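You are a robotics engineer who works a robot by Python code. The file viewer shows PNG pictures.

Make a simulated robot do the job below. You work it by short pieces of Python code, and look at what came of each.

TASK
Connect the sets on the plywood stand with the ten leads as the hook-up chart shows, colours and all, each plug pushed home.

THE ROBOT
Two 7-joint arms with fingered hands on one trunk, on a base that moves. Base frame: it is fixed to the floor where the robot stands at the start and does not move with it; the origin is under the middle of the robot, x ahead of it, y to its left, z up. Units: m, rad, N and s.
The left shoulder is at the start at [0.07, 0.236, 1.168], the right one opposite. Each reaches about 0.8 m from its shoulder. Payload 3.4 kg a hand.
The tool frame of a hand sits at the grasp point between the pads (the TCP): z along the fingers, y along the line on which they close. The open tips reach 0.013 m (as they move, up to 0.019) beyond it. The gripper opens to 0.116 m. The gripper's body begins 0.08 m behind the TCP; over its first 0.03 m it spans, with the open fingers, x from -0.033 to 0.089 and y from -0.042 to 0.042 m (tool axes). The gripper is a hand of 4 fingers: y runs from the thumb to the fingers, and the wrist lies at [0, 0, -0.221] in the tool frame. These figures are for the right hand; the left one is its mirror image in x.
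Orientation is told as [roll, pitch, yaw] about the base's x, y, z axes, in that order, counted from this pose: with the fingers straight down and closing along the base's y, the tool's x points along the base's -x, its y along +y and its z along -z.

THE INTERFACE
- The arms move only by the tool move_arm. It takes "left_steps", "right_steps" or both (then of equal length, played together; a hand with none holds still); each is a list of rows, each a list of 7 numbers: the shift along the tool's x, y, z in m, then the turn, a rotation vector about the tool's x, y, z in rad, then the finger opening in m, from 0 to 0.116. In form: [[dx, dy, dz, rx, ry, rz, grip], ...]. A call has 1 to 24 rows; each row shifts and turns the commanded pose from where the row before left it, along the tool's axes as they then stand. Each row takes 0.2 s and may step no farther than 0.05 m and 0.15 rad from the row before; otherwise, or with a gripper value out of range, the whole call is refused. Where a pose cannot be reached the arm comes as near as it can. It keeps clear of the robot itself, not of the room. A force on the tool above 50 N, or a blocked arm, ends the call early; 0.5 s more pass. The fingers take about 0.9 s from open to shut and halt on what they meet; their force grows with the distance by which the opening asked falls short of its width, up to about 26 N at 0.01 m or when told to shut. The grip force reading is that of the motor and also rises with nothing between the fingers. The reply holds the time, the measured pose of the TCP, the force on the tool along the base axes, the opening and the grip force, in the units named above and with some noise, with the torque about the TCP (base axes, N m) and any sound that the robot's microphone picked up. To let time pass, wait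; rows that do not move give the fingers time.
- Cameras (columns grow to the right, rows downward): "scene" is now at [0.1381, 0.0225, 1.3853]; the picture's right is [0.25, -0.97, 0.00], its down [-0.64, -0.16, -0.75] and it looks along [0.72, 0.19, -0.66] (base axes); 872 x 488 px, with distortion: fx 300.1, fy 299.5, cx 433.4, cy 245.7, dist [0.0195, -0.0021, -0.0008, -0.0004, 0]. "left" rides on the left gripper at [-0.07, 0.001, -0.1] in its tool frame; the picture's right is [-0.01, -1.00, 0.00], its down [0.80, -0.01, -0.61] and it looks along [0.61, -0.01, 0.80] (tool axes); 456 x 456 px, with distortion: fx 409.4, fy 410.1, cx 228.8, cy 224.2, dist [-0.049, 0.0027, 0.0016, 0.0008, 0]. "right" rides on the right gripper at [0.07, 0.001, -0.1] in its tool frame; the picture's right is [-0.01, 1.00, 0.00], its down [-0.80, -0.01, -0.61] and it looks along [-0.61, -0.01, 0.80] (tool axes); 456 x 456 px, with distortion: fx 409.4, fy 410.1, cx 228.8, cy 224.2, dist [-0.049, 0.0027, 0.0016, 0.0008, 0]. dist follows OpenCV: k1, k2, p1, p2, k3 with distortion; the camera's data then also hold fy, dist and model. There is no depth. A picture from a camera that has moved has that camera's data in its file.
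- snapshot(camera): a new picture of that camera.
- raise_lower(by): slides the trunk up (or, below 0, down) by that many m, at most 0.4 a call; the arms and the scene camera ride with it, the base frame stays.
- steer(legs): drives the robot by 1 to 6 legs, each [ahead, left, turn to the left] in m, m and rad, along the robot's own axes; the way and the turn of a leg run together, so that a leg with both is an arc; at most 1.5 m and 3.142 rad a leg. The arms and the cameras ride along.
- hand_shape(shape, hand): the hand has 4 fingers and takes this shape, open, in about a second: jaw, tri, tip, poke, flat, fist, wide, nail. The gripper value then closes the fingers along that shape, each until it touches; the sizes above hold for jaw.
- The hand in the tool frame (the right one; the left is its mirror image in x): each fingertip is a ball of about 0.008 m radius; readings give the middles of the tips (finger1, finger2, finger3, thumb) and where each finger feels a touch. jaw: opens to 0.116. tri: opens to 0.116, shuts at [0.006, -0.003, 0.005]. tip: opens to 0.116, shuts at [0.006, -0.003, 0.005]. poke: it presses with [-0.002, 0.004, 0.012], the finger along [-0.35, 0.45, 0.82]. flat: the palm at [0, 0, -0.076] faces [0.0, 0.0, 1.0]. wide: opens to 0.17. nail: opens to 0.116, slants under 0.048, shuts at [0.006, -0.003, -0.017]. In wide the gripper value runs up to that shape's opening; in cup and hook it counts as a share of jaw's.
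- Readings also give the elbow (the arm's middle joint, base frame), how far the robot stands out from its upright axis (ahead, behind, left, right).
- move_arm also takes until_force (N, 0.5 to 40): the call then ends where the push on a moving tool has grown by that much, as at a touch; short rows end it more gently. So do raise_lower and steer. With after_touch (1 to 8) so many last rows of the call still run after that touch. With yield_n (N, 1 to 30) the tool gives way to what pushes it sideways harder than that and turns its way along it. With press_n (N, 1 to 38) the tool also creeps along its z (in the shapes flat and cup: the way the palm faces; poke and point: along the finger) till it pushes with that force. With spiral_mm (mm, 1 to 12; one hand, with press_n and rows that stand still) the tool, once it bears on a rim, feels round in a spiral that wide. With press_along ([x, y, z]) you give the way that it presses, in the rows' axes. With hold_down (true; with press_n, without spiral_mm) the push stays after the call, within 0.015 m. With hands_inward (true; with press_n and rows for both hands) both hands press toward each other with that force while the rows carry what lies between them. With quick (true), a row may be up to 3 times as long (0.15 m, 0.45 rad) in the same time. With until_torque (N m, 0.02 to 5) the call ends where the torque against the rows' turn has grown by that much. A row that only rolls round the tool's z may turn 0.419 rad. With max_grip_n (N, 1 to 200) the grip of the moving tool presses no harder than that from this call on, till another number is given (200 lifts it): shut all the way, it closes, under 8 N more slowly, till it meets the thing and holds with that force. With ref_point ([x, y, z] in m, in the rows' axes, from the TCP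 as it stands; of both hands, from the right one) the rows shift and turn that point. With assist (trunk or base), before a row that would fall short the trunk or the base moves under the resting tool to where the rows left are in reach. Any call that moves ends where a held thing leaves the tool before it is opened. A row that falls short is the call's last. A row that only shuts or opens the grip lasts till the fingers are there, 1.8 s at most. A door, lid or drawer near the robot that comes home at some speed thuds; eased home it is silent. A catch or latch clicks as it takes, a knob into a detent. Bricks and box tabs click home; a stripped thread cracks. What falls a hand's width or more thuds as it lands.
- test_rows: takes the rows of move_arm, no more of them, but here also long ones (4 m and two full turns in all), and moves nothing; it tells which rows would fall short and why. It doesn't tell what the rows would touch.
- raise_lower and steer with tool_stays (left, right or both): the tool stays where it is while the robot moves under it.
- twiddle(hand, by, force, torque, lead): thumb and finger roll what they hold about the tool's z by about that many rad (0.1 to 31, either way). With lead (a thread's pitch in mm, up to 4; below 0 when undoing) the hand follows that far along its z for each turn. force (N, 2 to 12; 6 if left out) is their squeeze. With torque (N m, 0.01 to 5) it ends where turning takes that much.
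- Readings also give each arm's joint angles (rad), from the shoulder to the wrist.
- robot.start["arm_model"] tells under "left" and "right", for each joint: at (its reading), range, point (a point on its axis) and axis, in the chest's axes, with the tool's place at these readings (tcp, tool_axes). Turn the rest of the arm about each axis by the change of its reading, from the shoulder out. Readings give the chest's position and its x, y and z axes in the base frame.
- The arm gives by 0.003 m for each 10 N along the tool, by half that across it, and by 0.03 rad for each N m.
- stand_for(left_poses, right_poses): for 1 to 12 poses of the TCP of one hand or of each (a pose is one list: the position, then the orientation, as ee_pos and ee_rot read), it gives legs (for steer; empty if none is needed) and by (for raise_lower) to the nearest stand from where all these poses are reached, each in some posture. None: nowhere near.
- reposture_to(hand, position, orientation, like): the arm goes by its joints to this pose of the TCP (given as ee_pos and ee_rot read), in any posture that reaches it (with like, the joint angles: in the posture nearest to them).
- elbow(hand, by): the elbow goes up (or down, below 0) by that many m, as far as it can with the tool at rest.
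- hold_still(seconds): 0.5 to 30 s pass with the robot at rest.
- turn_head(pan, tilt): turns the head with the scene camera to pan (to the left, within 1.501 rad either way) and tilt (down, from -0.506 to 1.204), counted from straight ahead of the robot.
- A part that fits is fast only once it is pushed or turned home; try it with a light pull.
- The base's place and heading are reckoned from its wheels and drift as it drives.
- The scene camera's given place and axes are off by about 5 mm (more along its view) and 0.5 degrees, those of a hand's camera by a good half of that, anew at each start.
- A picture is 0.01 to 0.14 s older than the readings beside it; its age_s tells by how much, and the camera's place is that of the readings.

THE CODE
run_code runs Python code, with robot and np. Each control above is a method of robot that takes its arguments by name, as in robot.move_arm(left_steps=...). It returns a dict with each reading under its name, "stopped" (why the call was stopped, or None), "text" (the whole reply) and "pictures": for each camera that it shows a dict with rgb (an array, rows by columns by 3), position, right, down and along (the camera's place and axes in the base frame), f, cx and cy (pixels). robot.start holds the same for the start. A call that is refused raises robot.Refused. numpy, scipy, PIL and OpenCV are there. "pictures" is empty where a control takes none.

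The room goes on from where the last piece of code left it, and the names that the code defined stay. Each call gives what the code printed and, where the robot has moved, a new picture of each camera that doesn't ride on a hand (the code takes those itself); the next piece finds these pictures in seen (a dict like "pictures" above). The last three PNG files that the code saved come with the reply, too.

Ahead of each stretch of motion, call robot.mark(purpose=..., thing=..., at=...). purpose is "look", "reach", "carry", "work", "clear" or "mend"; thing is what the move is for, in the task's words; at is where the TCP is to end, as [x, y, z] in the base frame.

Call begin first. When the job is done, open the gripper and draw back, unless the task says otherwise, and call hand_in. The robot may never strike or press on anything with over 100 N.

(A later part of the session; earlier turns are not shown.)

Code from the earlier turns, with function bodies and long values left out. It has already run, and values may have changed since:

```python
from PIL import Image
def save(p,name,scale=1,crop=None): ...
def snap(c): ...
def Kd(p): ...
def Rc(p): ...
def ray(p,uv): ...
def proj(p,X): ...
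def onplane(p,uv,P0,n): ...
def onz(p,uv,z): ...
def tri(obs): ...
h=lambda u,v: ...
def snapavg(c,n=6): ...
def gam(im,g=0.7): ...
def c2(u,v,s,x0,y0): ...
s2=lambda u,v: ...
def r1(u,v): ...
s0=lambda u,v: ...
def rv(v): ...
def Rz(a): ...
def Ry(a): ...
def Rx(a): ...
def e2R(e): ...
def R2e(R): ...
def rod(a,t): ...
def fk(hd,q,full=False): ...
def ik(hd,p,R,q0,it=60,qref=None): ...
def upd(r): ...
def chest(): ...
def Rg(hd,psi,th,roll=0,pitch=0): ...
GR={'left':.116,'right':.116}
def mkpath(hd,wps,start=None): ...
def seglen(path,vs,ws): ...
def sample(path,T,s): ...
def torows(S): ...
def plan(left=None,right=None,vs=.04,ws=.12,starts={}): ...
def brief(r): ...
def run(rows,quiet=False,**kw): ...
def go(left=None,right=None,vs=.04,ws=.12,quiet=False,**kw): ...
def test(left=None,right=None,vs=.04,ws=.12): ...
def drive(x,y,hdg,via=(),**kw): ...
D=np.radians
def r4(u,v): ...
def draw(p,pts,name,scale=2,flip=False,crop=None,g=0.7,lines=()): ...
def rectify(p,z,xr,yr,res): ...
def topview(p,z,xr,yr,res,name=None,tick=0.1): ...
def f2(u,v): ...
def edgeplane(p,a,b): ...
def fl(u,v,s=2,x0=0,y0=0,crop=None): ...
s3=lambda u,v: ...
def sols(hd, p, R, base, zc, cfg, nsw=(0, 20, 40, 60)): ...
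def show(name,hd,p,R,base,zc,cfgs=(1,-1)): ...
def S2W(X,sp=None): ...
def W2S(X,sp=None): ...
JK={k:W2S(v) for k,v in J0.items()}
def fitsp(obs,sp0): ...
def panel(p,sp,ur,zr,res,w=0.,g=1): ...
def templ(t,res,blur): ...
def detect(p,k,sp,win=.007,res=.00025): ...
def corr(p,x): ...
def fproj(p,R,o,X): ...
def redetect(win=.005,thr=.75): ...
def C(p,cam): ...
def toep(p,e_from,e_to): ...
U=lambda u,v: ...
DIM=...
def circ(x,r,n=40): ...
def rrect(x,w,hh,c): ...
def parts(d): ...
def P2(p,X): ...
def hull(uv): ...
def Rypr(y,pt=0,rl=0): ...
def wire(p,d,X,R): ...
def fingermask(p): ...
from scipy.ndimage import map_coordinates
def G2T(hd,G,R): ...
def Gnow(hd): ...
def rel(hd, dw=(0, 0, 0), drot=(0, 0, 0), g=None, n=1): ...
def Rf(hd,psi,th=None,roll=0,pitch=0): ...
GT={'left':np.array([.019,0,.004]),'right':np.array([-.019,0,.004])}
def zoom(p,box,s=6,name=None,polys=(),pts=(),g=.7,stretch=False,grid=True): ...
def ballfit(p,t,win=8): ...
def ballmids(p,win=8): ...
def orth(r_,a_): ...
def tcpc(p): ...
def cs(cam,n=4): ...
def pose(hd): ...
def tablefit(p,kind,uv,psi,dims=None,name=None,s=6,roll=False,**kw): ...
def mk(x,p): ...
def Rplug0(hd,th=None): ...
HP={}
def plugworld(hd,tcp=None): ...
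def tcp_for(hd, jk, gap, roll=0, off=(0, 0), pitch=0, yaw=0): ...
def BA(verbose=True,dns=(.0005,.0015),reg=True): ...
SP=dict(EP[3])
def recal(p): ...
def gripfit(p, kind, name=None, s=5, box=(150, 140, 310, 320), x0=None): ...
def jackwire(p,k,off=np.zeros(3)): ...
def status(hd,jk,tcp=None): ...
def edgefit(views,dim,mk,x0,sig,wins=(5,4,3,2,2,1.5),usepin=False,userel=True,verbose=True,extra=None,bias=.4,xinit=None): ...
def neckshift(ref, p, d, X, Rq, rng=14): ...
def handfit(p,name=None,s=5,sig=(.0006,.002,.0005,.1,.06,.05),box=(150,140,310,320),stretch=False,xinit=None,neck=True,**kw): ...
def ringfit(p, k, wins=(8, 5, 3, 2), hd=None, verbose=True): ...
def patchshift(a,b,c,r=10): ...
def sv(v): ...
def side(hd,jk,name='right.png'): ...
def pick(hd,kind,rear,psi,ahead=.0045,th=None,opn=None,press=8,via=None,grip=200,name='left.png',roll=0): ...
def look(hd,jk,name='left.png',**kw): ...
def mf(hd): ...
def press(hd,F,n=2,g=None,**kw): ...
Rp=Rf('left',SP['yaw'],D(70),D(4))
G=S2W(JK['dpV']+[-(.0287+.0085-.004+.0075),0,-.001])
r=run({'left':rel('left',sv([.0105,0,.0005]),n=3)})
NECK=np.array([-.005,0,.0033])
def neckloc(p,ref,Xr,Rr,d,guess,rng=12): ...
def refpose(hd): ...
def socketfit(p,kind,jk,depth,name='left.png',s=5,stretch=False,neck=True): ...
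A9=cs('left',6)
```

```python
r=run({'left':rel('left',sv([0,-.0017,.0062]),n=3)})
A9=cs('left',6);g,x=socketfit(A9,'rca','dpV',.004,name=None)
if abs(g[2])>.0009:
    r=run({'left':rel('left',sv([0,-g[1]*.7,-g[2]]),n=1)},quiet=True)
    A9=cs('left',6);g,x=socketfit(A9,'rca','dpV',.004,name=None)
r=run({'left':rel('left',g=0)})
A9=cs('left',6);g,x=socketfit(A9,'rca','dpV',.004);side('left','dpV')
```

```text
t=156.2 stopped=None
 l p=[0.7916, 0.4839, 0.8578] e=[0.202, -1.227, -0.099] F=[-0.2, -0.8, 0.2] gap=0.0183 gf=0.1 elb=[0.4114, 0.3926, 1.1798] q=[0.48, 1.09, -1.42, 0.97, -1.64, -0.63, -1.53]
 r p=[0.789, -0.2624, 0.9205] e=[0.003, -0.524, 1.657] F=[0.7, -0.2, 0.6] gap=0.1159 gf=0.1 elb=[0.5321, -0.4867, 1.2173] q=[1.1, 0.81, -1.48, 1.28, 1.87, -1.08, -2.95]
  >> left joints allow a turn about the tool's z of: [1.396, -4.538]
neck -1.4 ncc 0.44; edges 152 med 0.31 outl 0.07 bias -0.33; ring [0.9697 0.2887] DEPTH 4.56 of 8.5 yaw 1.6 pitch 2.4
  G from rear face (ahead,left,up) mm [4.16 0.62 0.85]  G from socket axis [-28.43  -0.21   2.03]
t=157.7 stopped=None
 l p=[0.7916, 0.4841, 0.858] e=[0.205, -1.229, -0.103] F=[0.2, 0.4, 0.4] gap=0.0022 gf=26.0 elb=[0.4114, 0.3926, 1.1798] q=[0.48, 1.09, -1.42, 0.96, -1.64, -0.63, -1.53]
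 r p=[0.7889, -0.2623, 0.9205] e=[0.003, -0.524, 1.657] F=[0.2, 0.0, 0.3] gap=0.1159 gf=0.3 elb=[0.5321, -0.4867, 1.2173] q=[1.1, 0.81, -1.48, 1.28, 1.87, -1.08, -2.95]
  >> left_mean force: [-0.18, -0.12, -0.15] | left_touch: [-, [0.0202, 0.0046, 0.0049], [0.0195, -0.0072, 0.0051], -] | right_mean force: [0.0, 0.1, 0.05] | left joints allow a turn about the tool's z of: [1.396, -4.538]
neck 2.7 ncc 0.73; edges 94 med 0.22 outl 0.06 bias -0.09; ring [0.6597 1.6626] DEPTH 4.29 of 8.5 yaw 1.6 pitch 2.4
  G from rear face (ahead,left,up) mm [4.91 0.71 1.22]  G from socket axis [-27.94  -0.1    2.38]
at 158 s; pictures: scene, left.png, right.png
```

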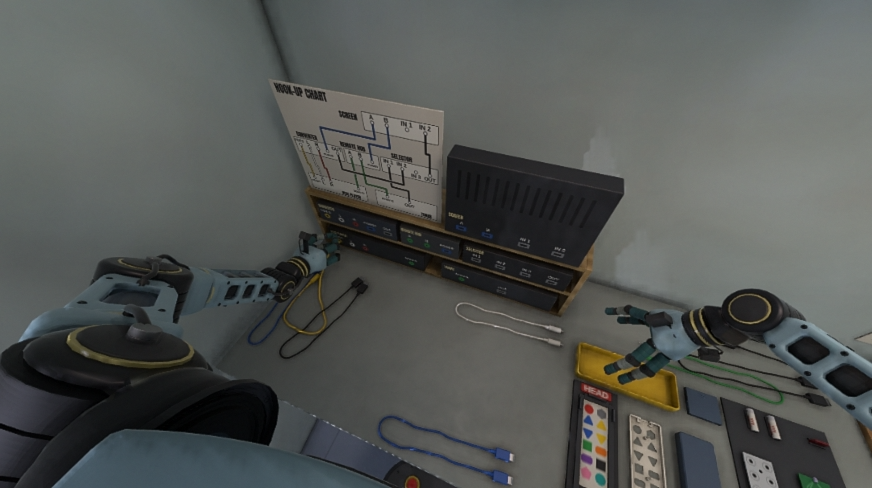

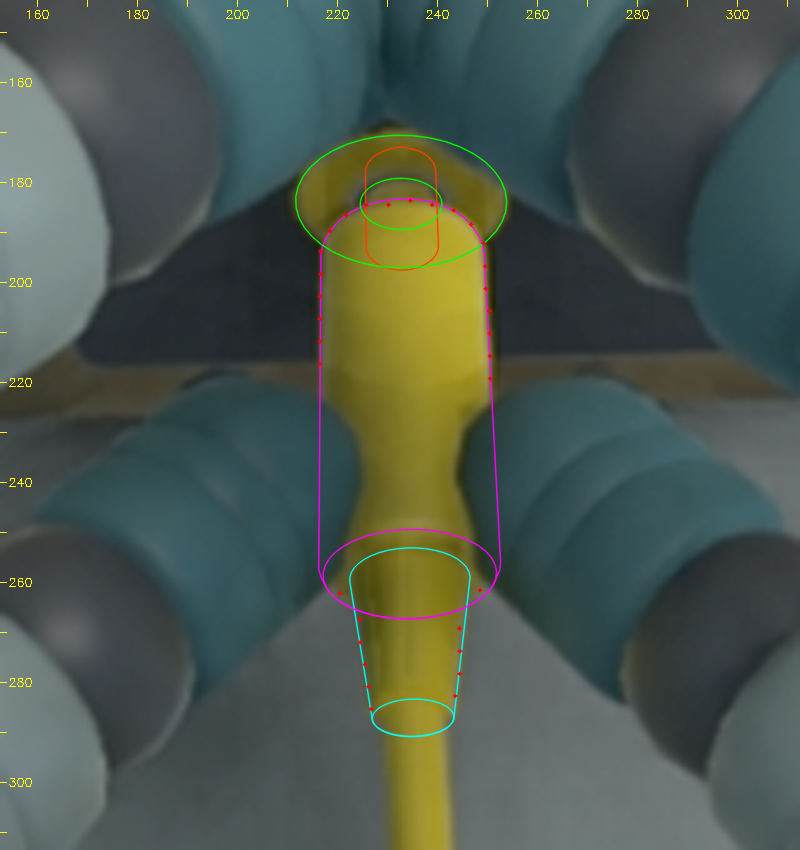

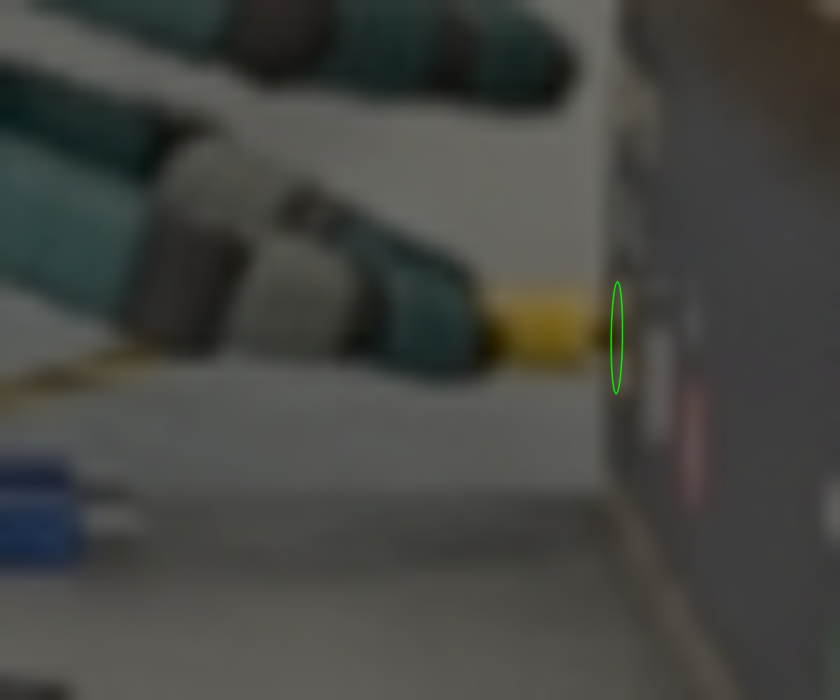

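```python
r=run({'left':rel('left',sv([.001,.0006,-.0013]))+rel('left',sv([.011,0,0]),n=11)},until_force=12)
print(r['left_wrist_torque'])
A9=cs('left',6);g,x=socketfit(A9,'rca','dpV',.006);side('left','dpV')
```

```text
t=160.4 stopped=stopped in row 11 (left hand): the force on the tool changed by as much as was asked; the commanded pose now lies on the row's line, as far along as the tool got
 l p=[0.7934, 0.4855, 0.8555] e=[0.202, -1.212, -0.104] F=[-2.8, -0.6, 1.2] gap=0.0022 gf=26.3 elb=[0.4155, 0.3902, 1.1773] q=[0.49, 1.08, -1.43, 0.94, -1.67, -0.61, -1.5]
 r p=[0.7887, -0.2628, 0.9206] e=[0.003, -0.524, 1.657] F=[0.5, 0.4, 1.0] gap=0.1159 gf=0.1 elb=[0.5361, -0.4884, 1.2212] q=[1.1, 0.8, -1.48, 1.27, 1.87, -1.08, -2.95]
  >> left_touch: [-, [0.0201, 0.0046, 0.0047], [0.0203, -0.0075, 0.0046], -] | left joints allow a turn about the tool's z of: [1.396, -4.538] | stopped in row 11 (left hand): the force on the tool changed by as much as was asked; the commanded pose now lies on the row's line, as far along as the tool got
[0.0, 0.01, 0.01]
neck 2.5 ncc 0.91; edges 99 med 0.25 outl 0.10 bias -0.05; ring [ 0.4319 -2.1975] DEPTH 5.29 of 8.5 yaw -0.8 pitch -4.0
  G from rear face (ahead,left,up) mm [4.92 0.56 2.6 ]  G from socket axis [-27.09   0.89   0.73]
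at 160 s; pictures: scene, left.png, right.png
```

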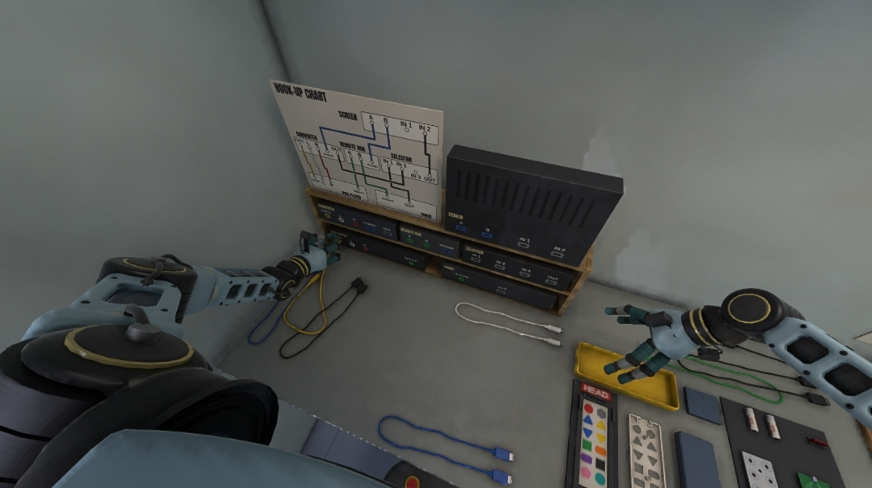

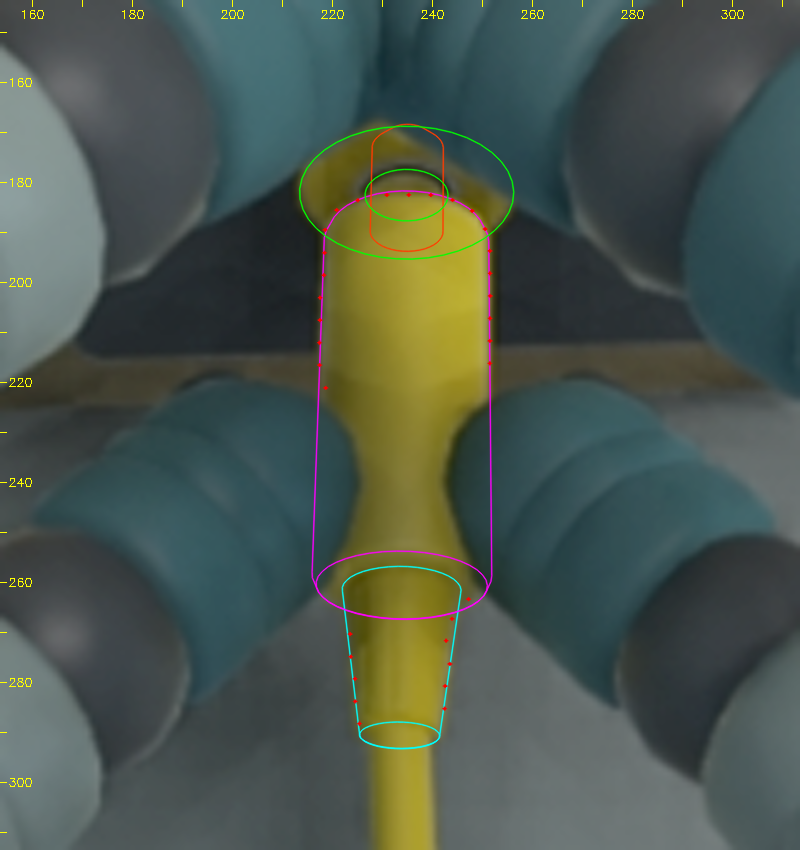

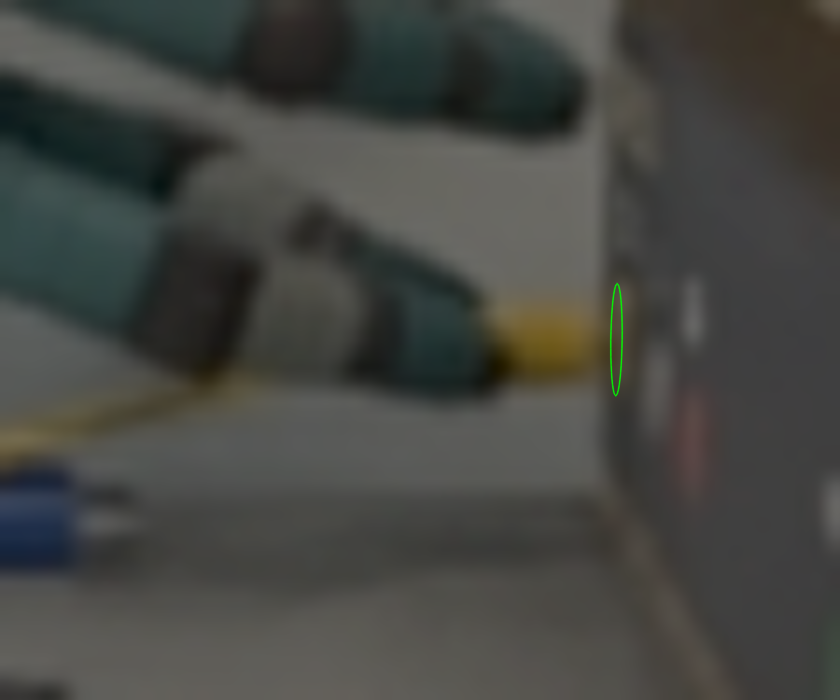

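```python
def wiggle(hd,F,center=(0,0),amp=(.0012,.0015),cycles=2,per=6,g=None,**kw):
    R=pose(hd)[1];g=GR[hd] if g is None else g;pts=[np.zeros(3)]
    for i in range(1,cycles*per+1):
        a=2*np.pi*i/per;pts.append(np.array([0,center[0]+amp[0]*np.sin(a),center[1]+amp[1]*np.cos(a)]))
    pts+=[np.array([0,center[0],center[1]])]
    rows=[list(map(float,np.r_[R.T@sv(b-a),0,0,0,g])) for a,b in zip(pts[:-1],pts[1:])]
    return run({hd:rows},press_n=F,press_along=(R.T@sv([1,0,0])).tolist(),**kw)
r=wiggle('left',10,center=(-.0004,.0022))
A9=cs('left',6);g,x=socketfit(A9,'rca','dpV',.007);side('left','dpV')
```

```text
t=163.4 stopped=None
 l p=[0.7957, 0.4851, 0.858] e=[0.206, -1.214, -0.111] F=[-8.7, -0.1, 1.0] gap=0.0022 gf=25.9 elb=[0.4207, 0.3892, 1.1751] q=[0.5, 1.08, -1.42, 0.94, -1.67, -0.6, -1.51]
 r p=[0.7877, -0.2618, 0.9217] e=[0.003, -0.524, 1.657] F=[0.1, -0.4, 0.3] gap=0.1159 gf=0.1 elb=[0.532, -0.4871, 1.2163] q=[1.1, 0.8, -1.48, 1.27, 1.87, -1.08, -2.95]
  >> left_touch: [-, [0.02, 0.005, 0.0051], [0.0199, -0.007, 0.005], -] | left joints allow a turn about the tool's z of: [1.396, -4.363]
neck 1.2 ncc 0.87; edges 91 med 0.20 outl 0.05 bias -0.18; ring [0.2464 2.5628] DEPTH 6.85 of 8.5 yaw 0.3 pitch 1.6
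  G from rear face (ahead,left,up) mm [5.92 0.62 1.99]  G from socket axis [-24.37   0.52   2.69]
at 163 s; pictures: scene, left.png, right.png
```

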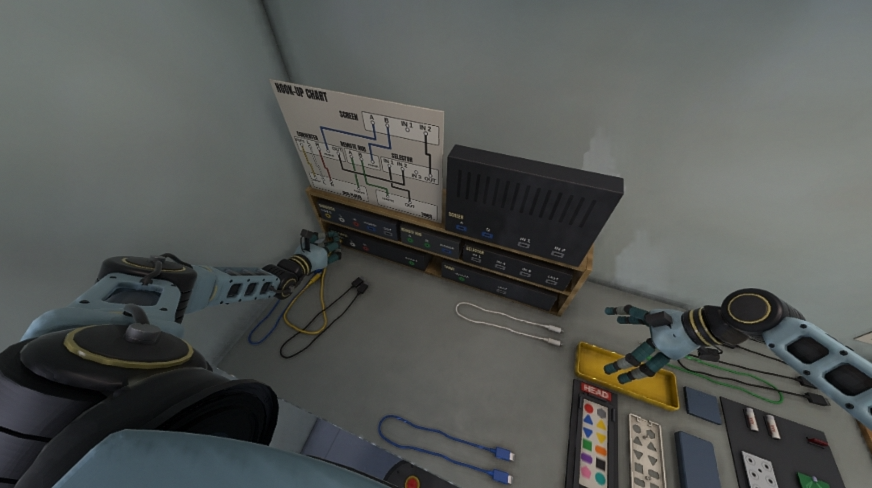

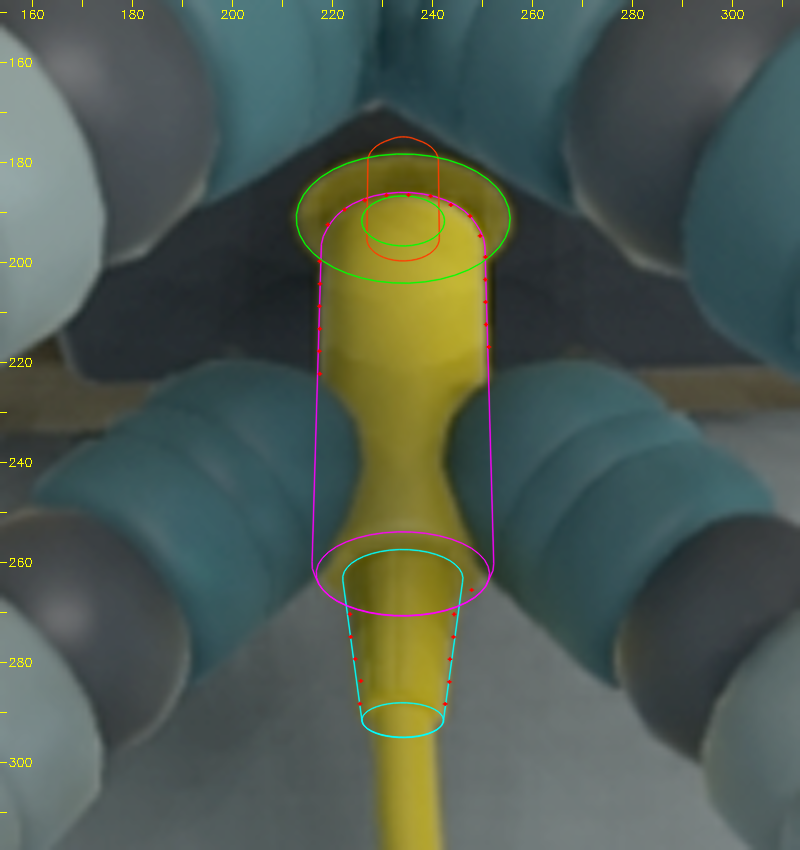

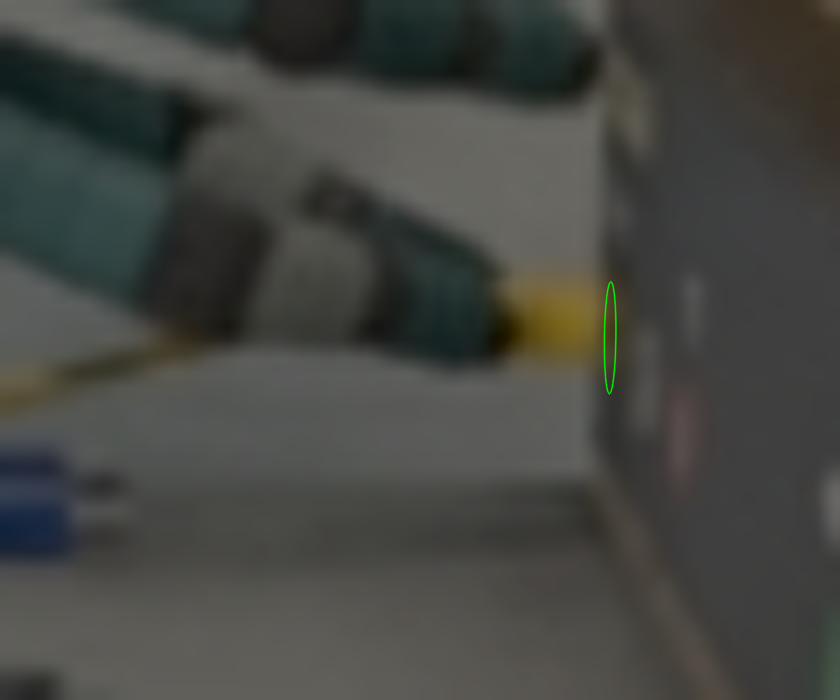

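```python
def wiggle(hd,F,center=(0,0),amp=(.0012,.0015),cycles=2,per=6,g=None,lean=0,**kw):
    R=pose(hd)[1];g=GR[hd] if g is None else g;pts=[np.zeros(3)]
    for i in range(1,cycles*per+1):
        a=2*np.pi*i/per;pts.append(np.array([0,center[0]+amp[0]*np.sin(a),center[1]+amp[1]*np.cos(a)]))
    pts+=[np.array([0,center[0],center[1]])];rows=[];R0_=R
    for i,(a,b) in enumerate(zip(pts[:-1],pts[1:])):
        w=R.T@sv([0,-lean/4,0]) if i<4 else np.zeros(3)
        rows.append(list(map(float,np.r_[R.T@sv(b-a)+GT[hd]-rv(w)@GT[hd],w,g])));R=R@rv(w)
    return run({hd:rows},press_n=F,press_along=(R0_.T@sv([1,0,0])).tolist(),**kw)
r=wiggle('left',12,center=(0,-.0004),lean=D(4))
A9=cs('left',6);g,x=socketfit(A9,'rca','dpV',.008);side('left','dpV')
```

```text
t=166.7 stopped=None
 l p=[0.799, 0.4867, 0.8616] e=[0.259, -1.296, -0.155] F=[-8.4, -1.1, 6.3] gap=0.0018 gf=17.5 elb=[0.4257, 0.3808, 1.1649] q=[0.48, 1.01, -1.42, 0.84, -1.7, -0.7, -1.47]
 r p=[0.7878, -0.2636, 0.9207] e=[0.004, -0.526, 1.656] F=[-0.4, 0.7, 0.1] gap=0.1159 gf=0.0 elb=[0.5326, -0.4846, 1.2187] q=[1.1, 0.8, -1.48, 1.26, 1.87, -1.09, -2.96]
  >> left joints allow a turn about the tool's z of: [1.571, -4.363] | heard: snap
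neck 5.8 ncc 0.45; edges 72 med 0.34 outl 0.14 bias 0.17; ring [1.1182 0.4714] DEPTH 11.52 of 8.5 yaw -0.7 pitch -11.9
  G from rear face (ahead,left,up) mm [ 8.02 -0.31 10.34]  G from socket axis [-19.4    0.21   6.49]
at 167 s; pictures: scene, left.png, right.png
```

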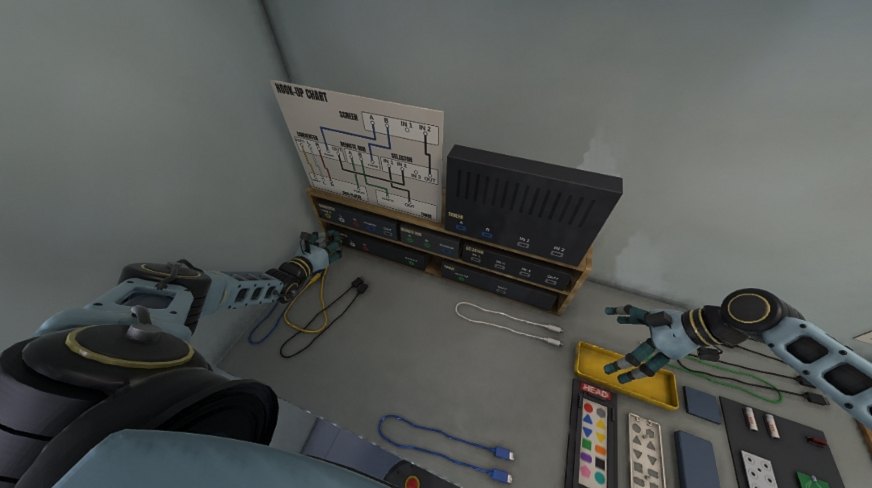

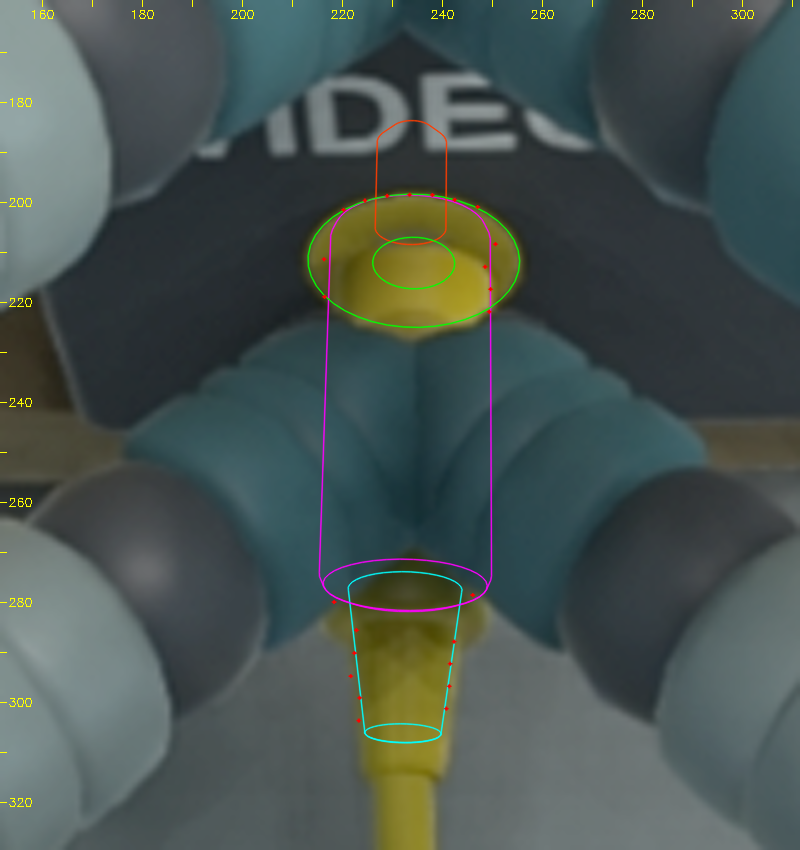

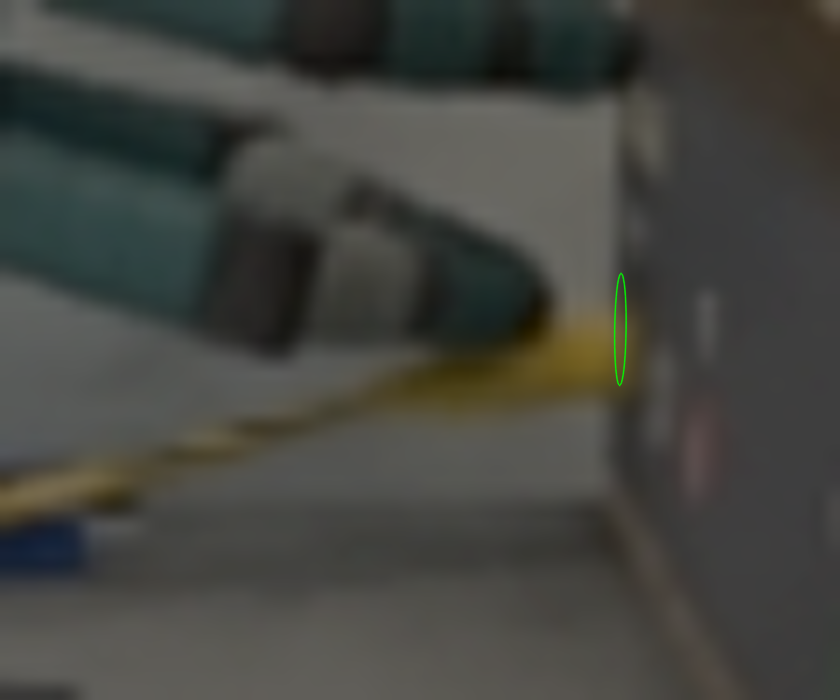

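```python
robot.mark(purpose='clear',thing='yellow plug in disc player VIDEO',at=(pose('left')[0]+sv([-.014,0,.003])).tolist())
r=run({'left':rel('left',sv([-.003,0,.003]),g=.012)+rel('left',sv([-.004,0,0]),g=.018)+rel('left',sv([-.005,0,-.002]),g=.018)})
A9=cs('left',6);g,x=socketfit(A9,'rca','dpV',.008);side('left','dpV')
```

```text
t=168.0 stopped=None
 l p=[0.7908, 0.4854, 0.8605] e=[0.247, -1.296, -0.145] F=[-1.3, 0.3, -0.5] gap=0.0177 gf=0.0 elb=[0.4139, 0.3851, 1.1686] q=[0.45, 1.04, -1.4, 0.9, -1.67, -0.72, -1.5]
 r p=[0.789, -0.2623, 0.9217] e=[0.001, -0.525, 1.657] F=[-0.6, 0.3, 0.2] gap=0.1159 gf=0.1 elb=[0.5334, -0.4864, 1.2179] q=[1.1, 0.81, -1.48, 1.28, 1.87, -1.08, -2.95]
  >> left joints allow a turn about the tool's z of: [1.396, -4.363]
neck 6.7 ncc 0.77; edges 151 med 0.37 outl 0.12 bias 0.18; ring [2.0684 1.1852] DEPTH 11.87 of 8.5 yaw -0.9 pitch -20.0
  G from rear face (ahead,left,up) mm [ 1.56 -1.16 13.7 ]  G from socket axis [-27.04  -0.52   4.72]
at 168 s; pictures: scene, left.png, right.png
```

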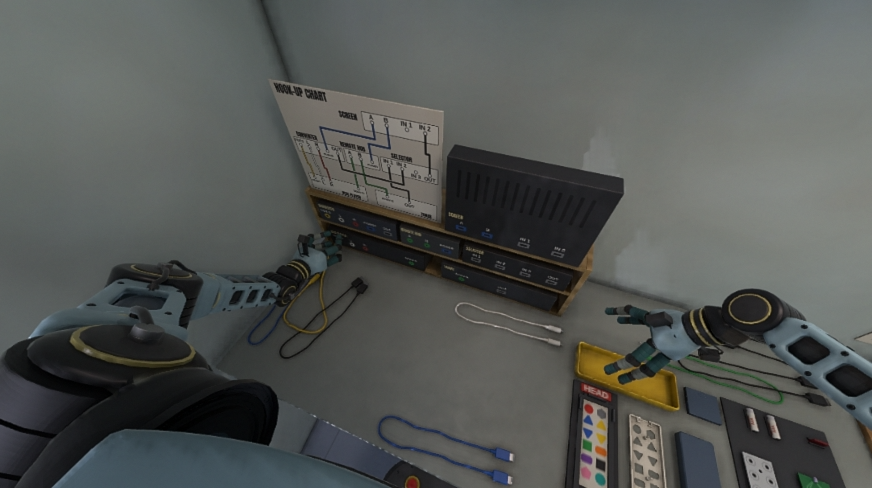

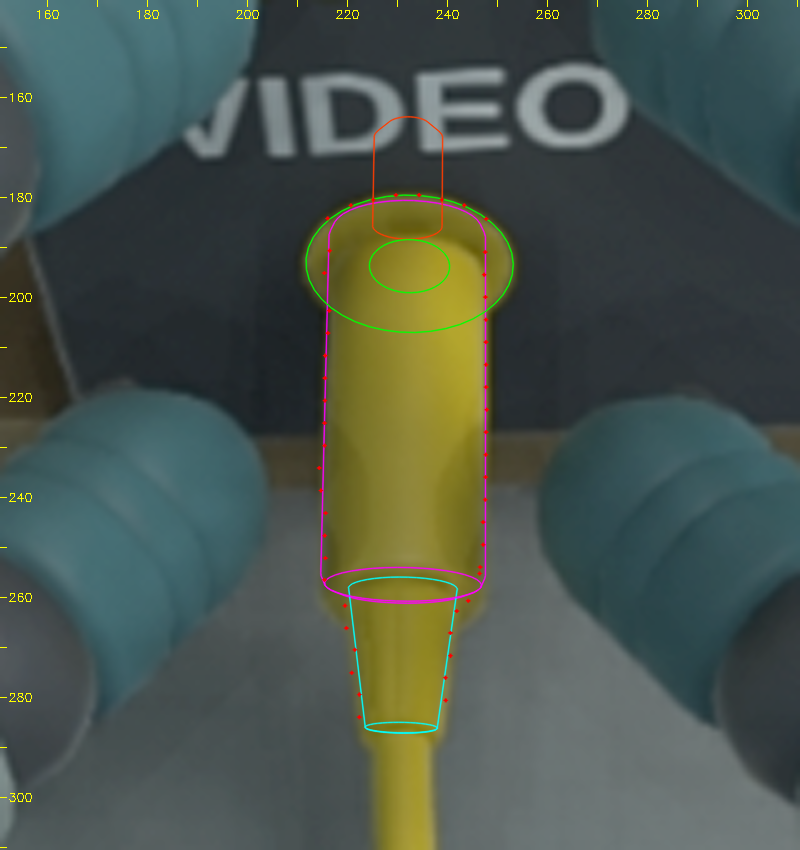

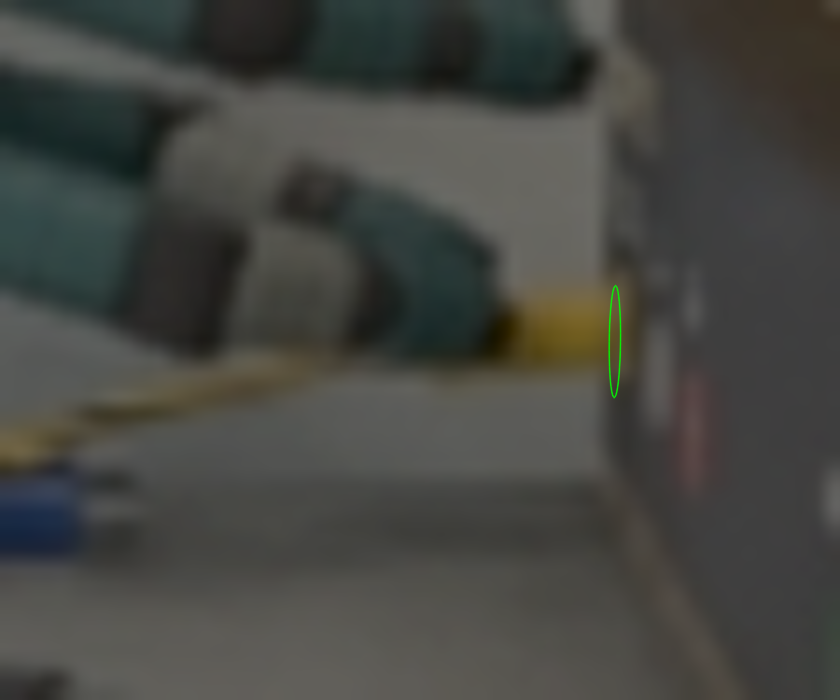

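```python
def socketfit(p,kind,jk,depth,name='left.png',s=5,stretch=False,neck=True,wins=(4,3,2),pitch=0):
    d=DIM[kind];hd=p['cam'];keep=HP.pop(hd);x_r=ringfit(p,jk,verbose=False);HP[hd]=keep
    J=JK[jk].copy();u0=P2(p,S2W(J))[0];Jm=np.array([P2(p,S2W(J+v))[0]-u0 for v in np.eye(3)*1e-3]).T
    S_=np.diag([1.,1,.5]);dd=S_@Jm.T@np.linalg.solve(Jm@S_@Jm.T,x_r)*1e-3 if x_r is not None else np.zeros(3);Jw=S2W(J+dd)
    def mk(x,p):
        R=Rz(SP['yaw'])@Rypr(x[1],x[2]);return d,Jw+sv([0,x[3],0])-R[:,0]*(d['L']+d['Lp']-x[0]),R
    sg=[.004,.1,.06,.0003]
    x,M=edgefit([p],None,mk,[depth,0,pitch,0],sg,wins=wins,verbose=False);ex=None
    if neck:
        pt=lambda x:(lambda m:P2(p,m[1]+m[2]@NECK)[0])(mk(x,p));v,sc=neckloc(p,HP[hd]['ref'],*refpose(hd),d,pt(x));print('neck %.1f ncc %.2f'%(v-pt(x)[1],sc),end='; ')
        if sc>.45: ex=lambda x:[(pt(x)[1]-v)/.3]
    x,M=edgefit([p],None,mk,[depth,0,pitch,0],sg,wins=(2.5,2,1.5),xinit=x,extra=ex);_,X,R=mk(x,p)
    print('ring',x_r,'DEPTH %.2f of %.1f yaw %.1f pitch %.1f'%(x[0]*1e3,d['Lp']*1e3,np.degrees(x[1]),np.degrees(x[2])))
    c=P2(p,X+R[:,0]*.012)[0]
    zoom(p,(c[0]-80,c[1]-85,c[0]+80,c[1]+85),s,name,wire(p,d,X,R)+jackwire(p,jk,dd),[(m[6],(255,0,0)) for m in M[::3]],stretch=stretch)
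    o,Rt=p['tcp'];g=R.T@(o+Rt@GT[hd]-X);print('  G from rear face (ahead,left,up) mm',np.round(g*1e3,2),' G from socket axis',np.round((W2S(o+Rt@GT[hd])-W2S(Jw))*1e3,2))
    return g,x
g,x=socketfit(A9,'rca','dpV',.0072,wins=(2.5,2),pitch=-.05)
_=zoom(A9,(200,170,265,225),14,'left2.png',stretch=99)
B=cs('right',12);c=P2(B,S2W(JK['dpV']))[0];im=zoom(B,(c[0]-12,c[1]-14,c[0]+32,c[1]+14),22,None,grid=False,stretch=99);Image.fromarray(np.ascontiguousarray(im[::-1,::-1])).save('right.png')
```

```text
neck 1.7 ncc 0.77; edges 146 med 0.43 outl 0.11 bias -0.42; ring [2.0684 1.1852] DEPTH 7.69 of 8.5 yaw 0.0 pitch -4.0
  G from rear face (ahead,left,up) mm [ 2.87 -0.61  6.61]  G from socket axis [-27.04  -0.52   4.72]
at 168 s; pictures: left.png, left2.png, right.png
```

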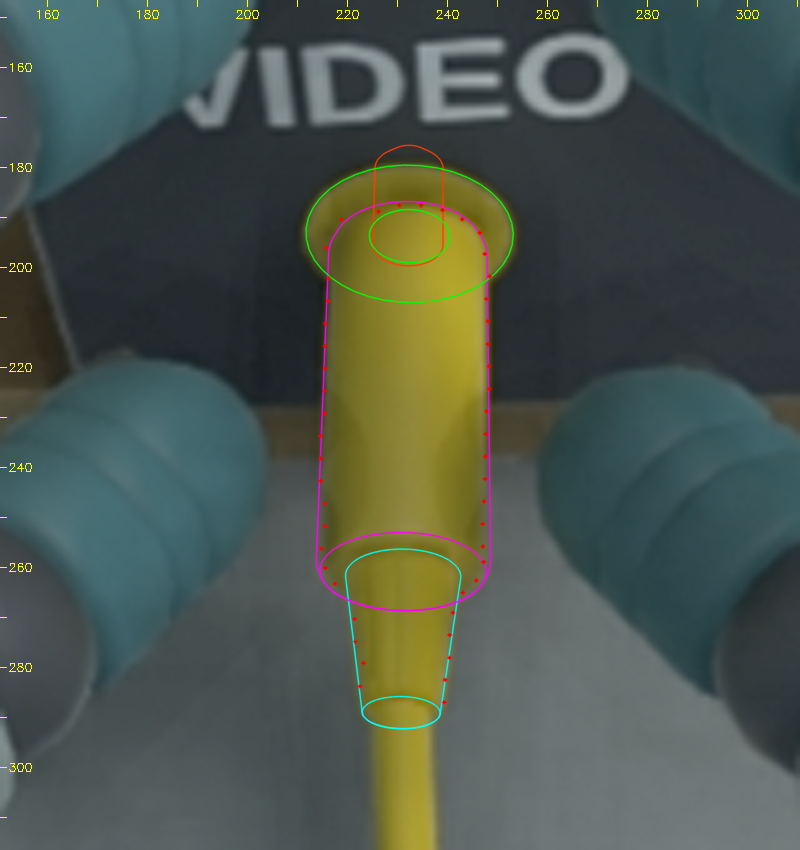

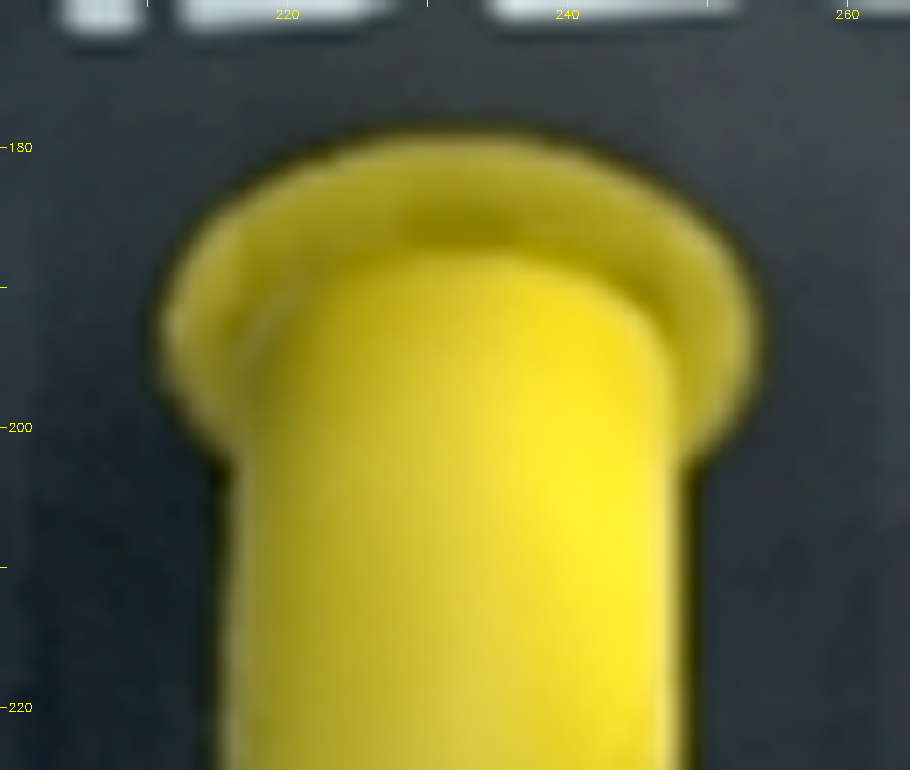

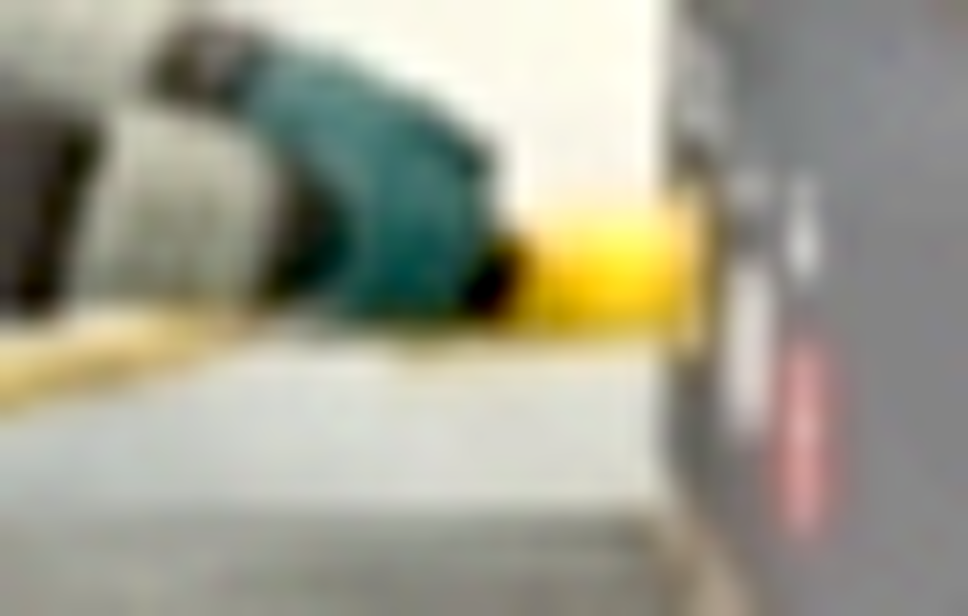

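```python
robot.mark(purpose='work',thing='yellow plug home in disc player VIDEO',at=(pose('left')[0]+sv([.002,0,-.005])).tolist())
r=run({'left':rel('left',sv([.001,.0006,-.0072]),n=3)},quiet=True)
A9=cs('left',6);g,x=socketfit(A9,'rca','dpV',.0077,wins=(2.5,2),pitch=-.05,name=None)
if abs(g[2])>.0009:
    r=run({'left':rel('left',sv([0,-g[1]*.7,-g[2]]),n=1)},quiet=True)
    A9=cs('left',6);g,x=socketfit(A9,'rca','dpV',.0077,wins=(2.5,2),pitch=-.05,name=None)
r=run({'left':rel('left',g=0)},quiet=True)
A9=cs('left',6);g,x=socketfit(A9,'rca','dpV',.0077,wins=(2.5,2),pitch=-.05,name='left0.png')
r=run({'left':rel('left',sv([.001,0,.0018]))+rel('left',sv([.008,0,0.0005]),n=8)},until_force=11)
A9=cs('left',6);g,x=socketfit(A9,'rca','dpV',.008,wins=(2.5,2));side('left','dpV')
```

```text
neck 2.2 ncc 0.79; edges 151 med 0.29 outl 0.07 bias -0.17; ring [-2.2262  0.8206] DEPTH 7.48 of 8.5 yaw -0.2 pitch -4.2
  G from rear face (ahead,left,up) mm [1.14 1.73 0.47]  G from socket axis [-28.54   1.89  -1.61]
neck 2.8 ncc 0.81; edges 72 med 0.17 outl 0.01 bias 0.07; ring [1.9443 0.3889] DEPTH 8.27 of 8.5 yaw 0.5 pitch -3.8
  G from rear face (ahead,left,up) mm [ 1.69  2.08 -0.  ]  G from socket axis [-27.19   1.72  -1.83]
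t=173.9 stopped=stopped in row 9 (left hand): the force on the tool changed by as much as was asked; the commanded pose now lies on the row's line, as far along as the tool got
 l p=[0.7925, 0.487, 0.8543] e=[0.256, -1.285, -0.154] F=[-3.4, 1.1, 1.1] gap=0.0011 gf=26.1 elb=[0.4223, 0.3794, 1.1643] q=[0.46, 1.01, -1.42, 0.84, -1.69, -0.71, -1.47]
 r p=[0.7887, -0.2622, 0.9218] e=[0.001, -0.525, 1.657] F=[-0.5, -1.0, 0.0] gap=0.1159 gf=0.1 elb=[0.5326, -0.4846, 1.2185] q=[1.1, 0.8, -1.48, 1.27, 1.87, -1.08, -2.95]
  >> left_touch: [-, [0.0194, 0.0038, 0.004], [0.0192, -0.0072, 0.0035], -] | left joints allow a turn about the tool's z of: [1.571, -4.363] | stopped in row 9 (left hand): the force on the tool changed by as much as was asked; the commanded pose now lies on the row's line, as far along as the tool got
neck 4.0 ncc 0.83; edges 75 med 0.29 outl 0.04 bias 0.14; ring [-2.7317 -2.0902] DEPTH 8.86 of 8.5 yaw 0.8 pitch -3.1
  G from rear face (ahead,left,up) mm [1.56 2.12 1.1 ]  G from socket axis [-26.83   1.54  -0.36]
at 174 s; pictures: scene, left0.png, left.png, right.png
```

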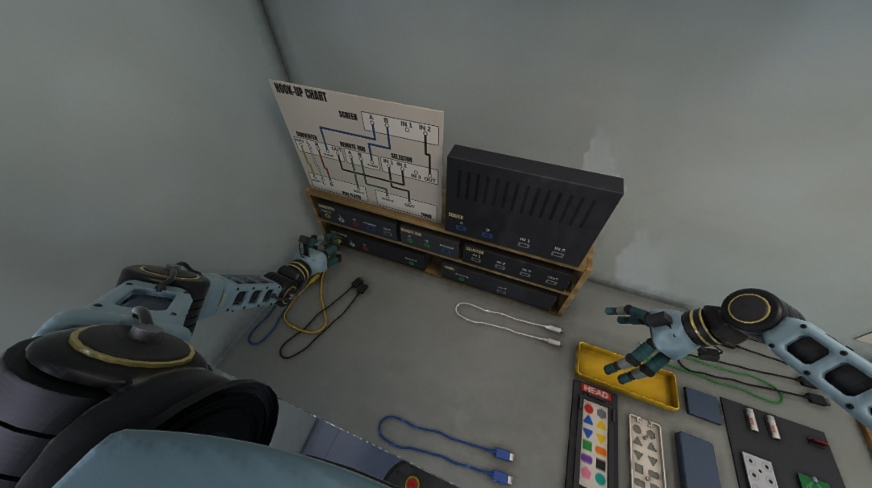

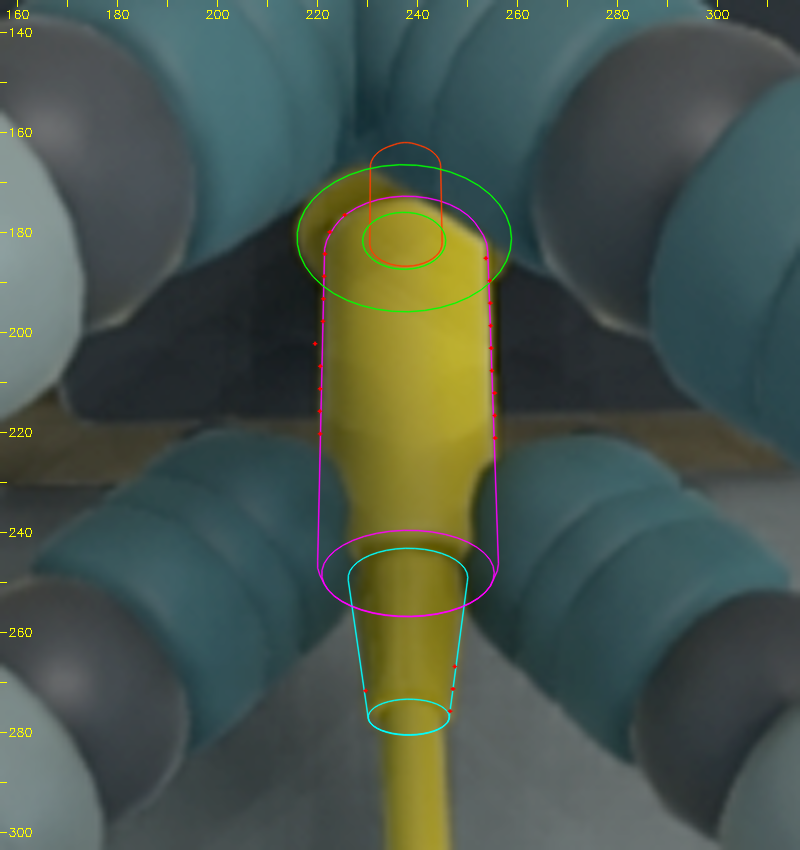

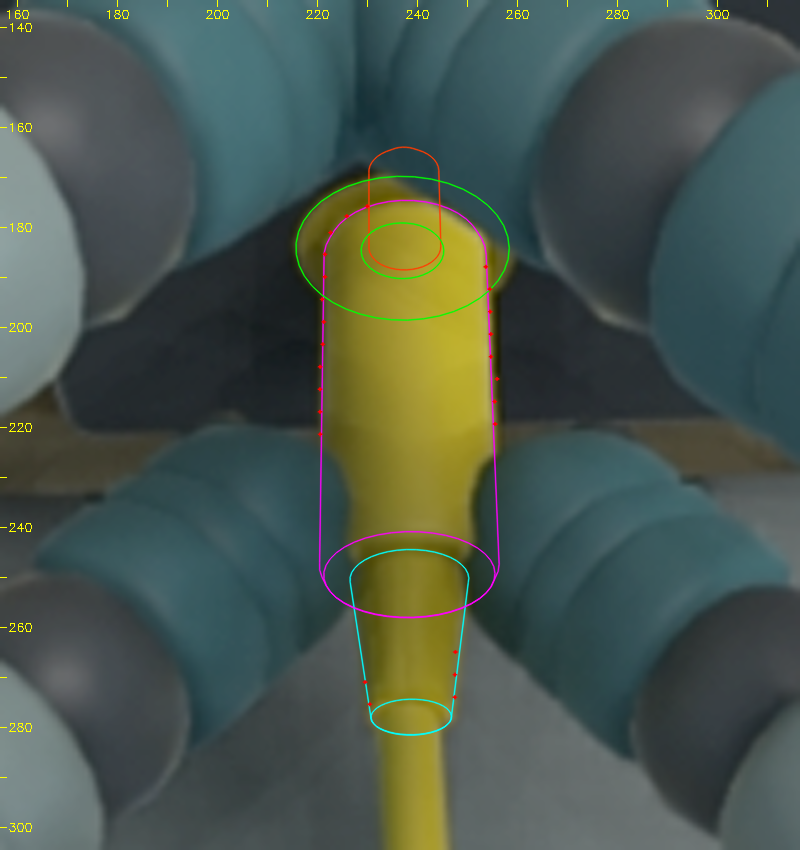

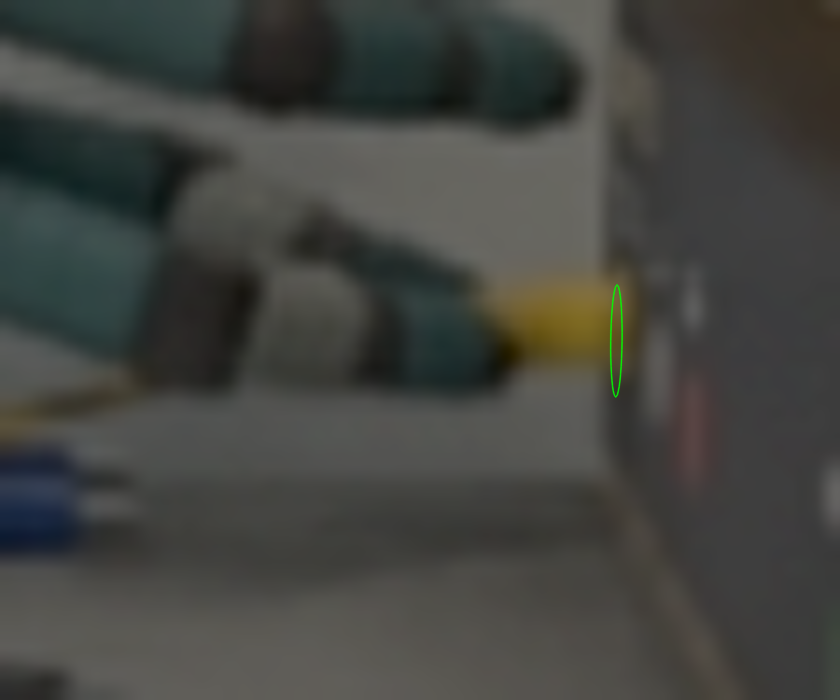

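```python
r=run({'left':rel('left',sv([-.008,0,0]),n=8)},until_force=7)
A9=cs('left',6);g,x=socketfit(A9,'rca','dpV',.0085,wins=(2.5,2),name='left0.png')
robot.mark(purpose='clear',thing='yellow plug in disc player VIDEO',at=(pose('left')[0]+sv([-.012,0,.012])).tolist())
r=run({'left':rel('left',g=.018)+rel('left',sv([-.004,0,.010]),g=.018,n=2)},quiet=True)
A9=cs('left',6);g,x=socketfit(A9,'rca','dpV',.0082,wins=(2.5,2));side('left','dpV')
```

```text
t=176.1 stopped=stopped in row 8 (left hand): the force on the tool changed by as much as was asked; the commanded pose now lies on the row's line, as far along as the tool got
 l p=[0.7919, 0.4865, 0.8565] e=[0.258, -1.3, -0.15] F=[2.2, 0.9, -0.8] gap=0.0010 gf=26.0 elb=[0.4187, 0.3839, 1.1632] q=[0.45, 1.02, -1.4, 0.86, -1.68, -0.73, -1.49]
 r p=[0.7891, -0.2618, 0.9216] e=[0.003, -0.525, 1.657] F=[-0.1, -0.1, -0.6] gap=0.1159 gf=0.1 elb=[0.5345, -0.4857, 1.2176] q=[1.1, 0.81, -1.48, 1.28, 1.87, -1.08, -2.95]
  >> left_touch: [-, [0.0189, 0.0044, 0.0043], [0.0177, -0.0082, 0.0046], -] | left joints allow a turn about the tool's z of: [1.571, -4.363] | stopped in row 8 (left hand): the force on the tool changed by as much as was asked; the commanded pose now lies on the row's line, as far along as the tool got
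neck 1.4 ncc 0.75; edges 73 med 0.13 outl 0.00 bias 0.06; ring [ 1.9005 -0.6135] DEPTH 8.99 of 8.5 yaw 2.0 pitch 0.1
  G from rear face (ahead,left,up) mm [0.9  2.13 1.47]  G from socket axis [-27.36   0.85   1.5 ]
neck 3.9 ncc 0.70; edges 130 med 0.26 outl 0.12 bias -0.23; ring [ 1.0458 -0.423 ] DEPTH 8.57 of 8.5 yaw 1.5 pitch -1.3
  G from rear face (ahead,left,up) mm [-2.53  1.63 10.5 ]  G from socket axis [-31.42   0.74   9.79]
at 179 s; pictures: scene, left0.png, left.png, right.png
```

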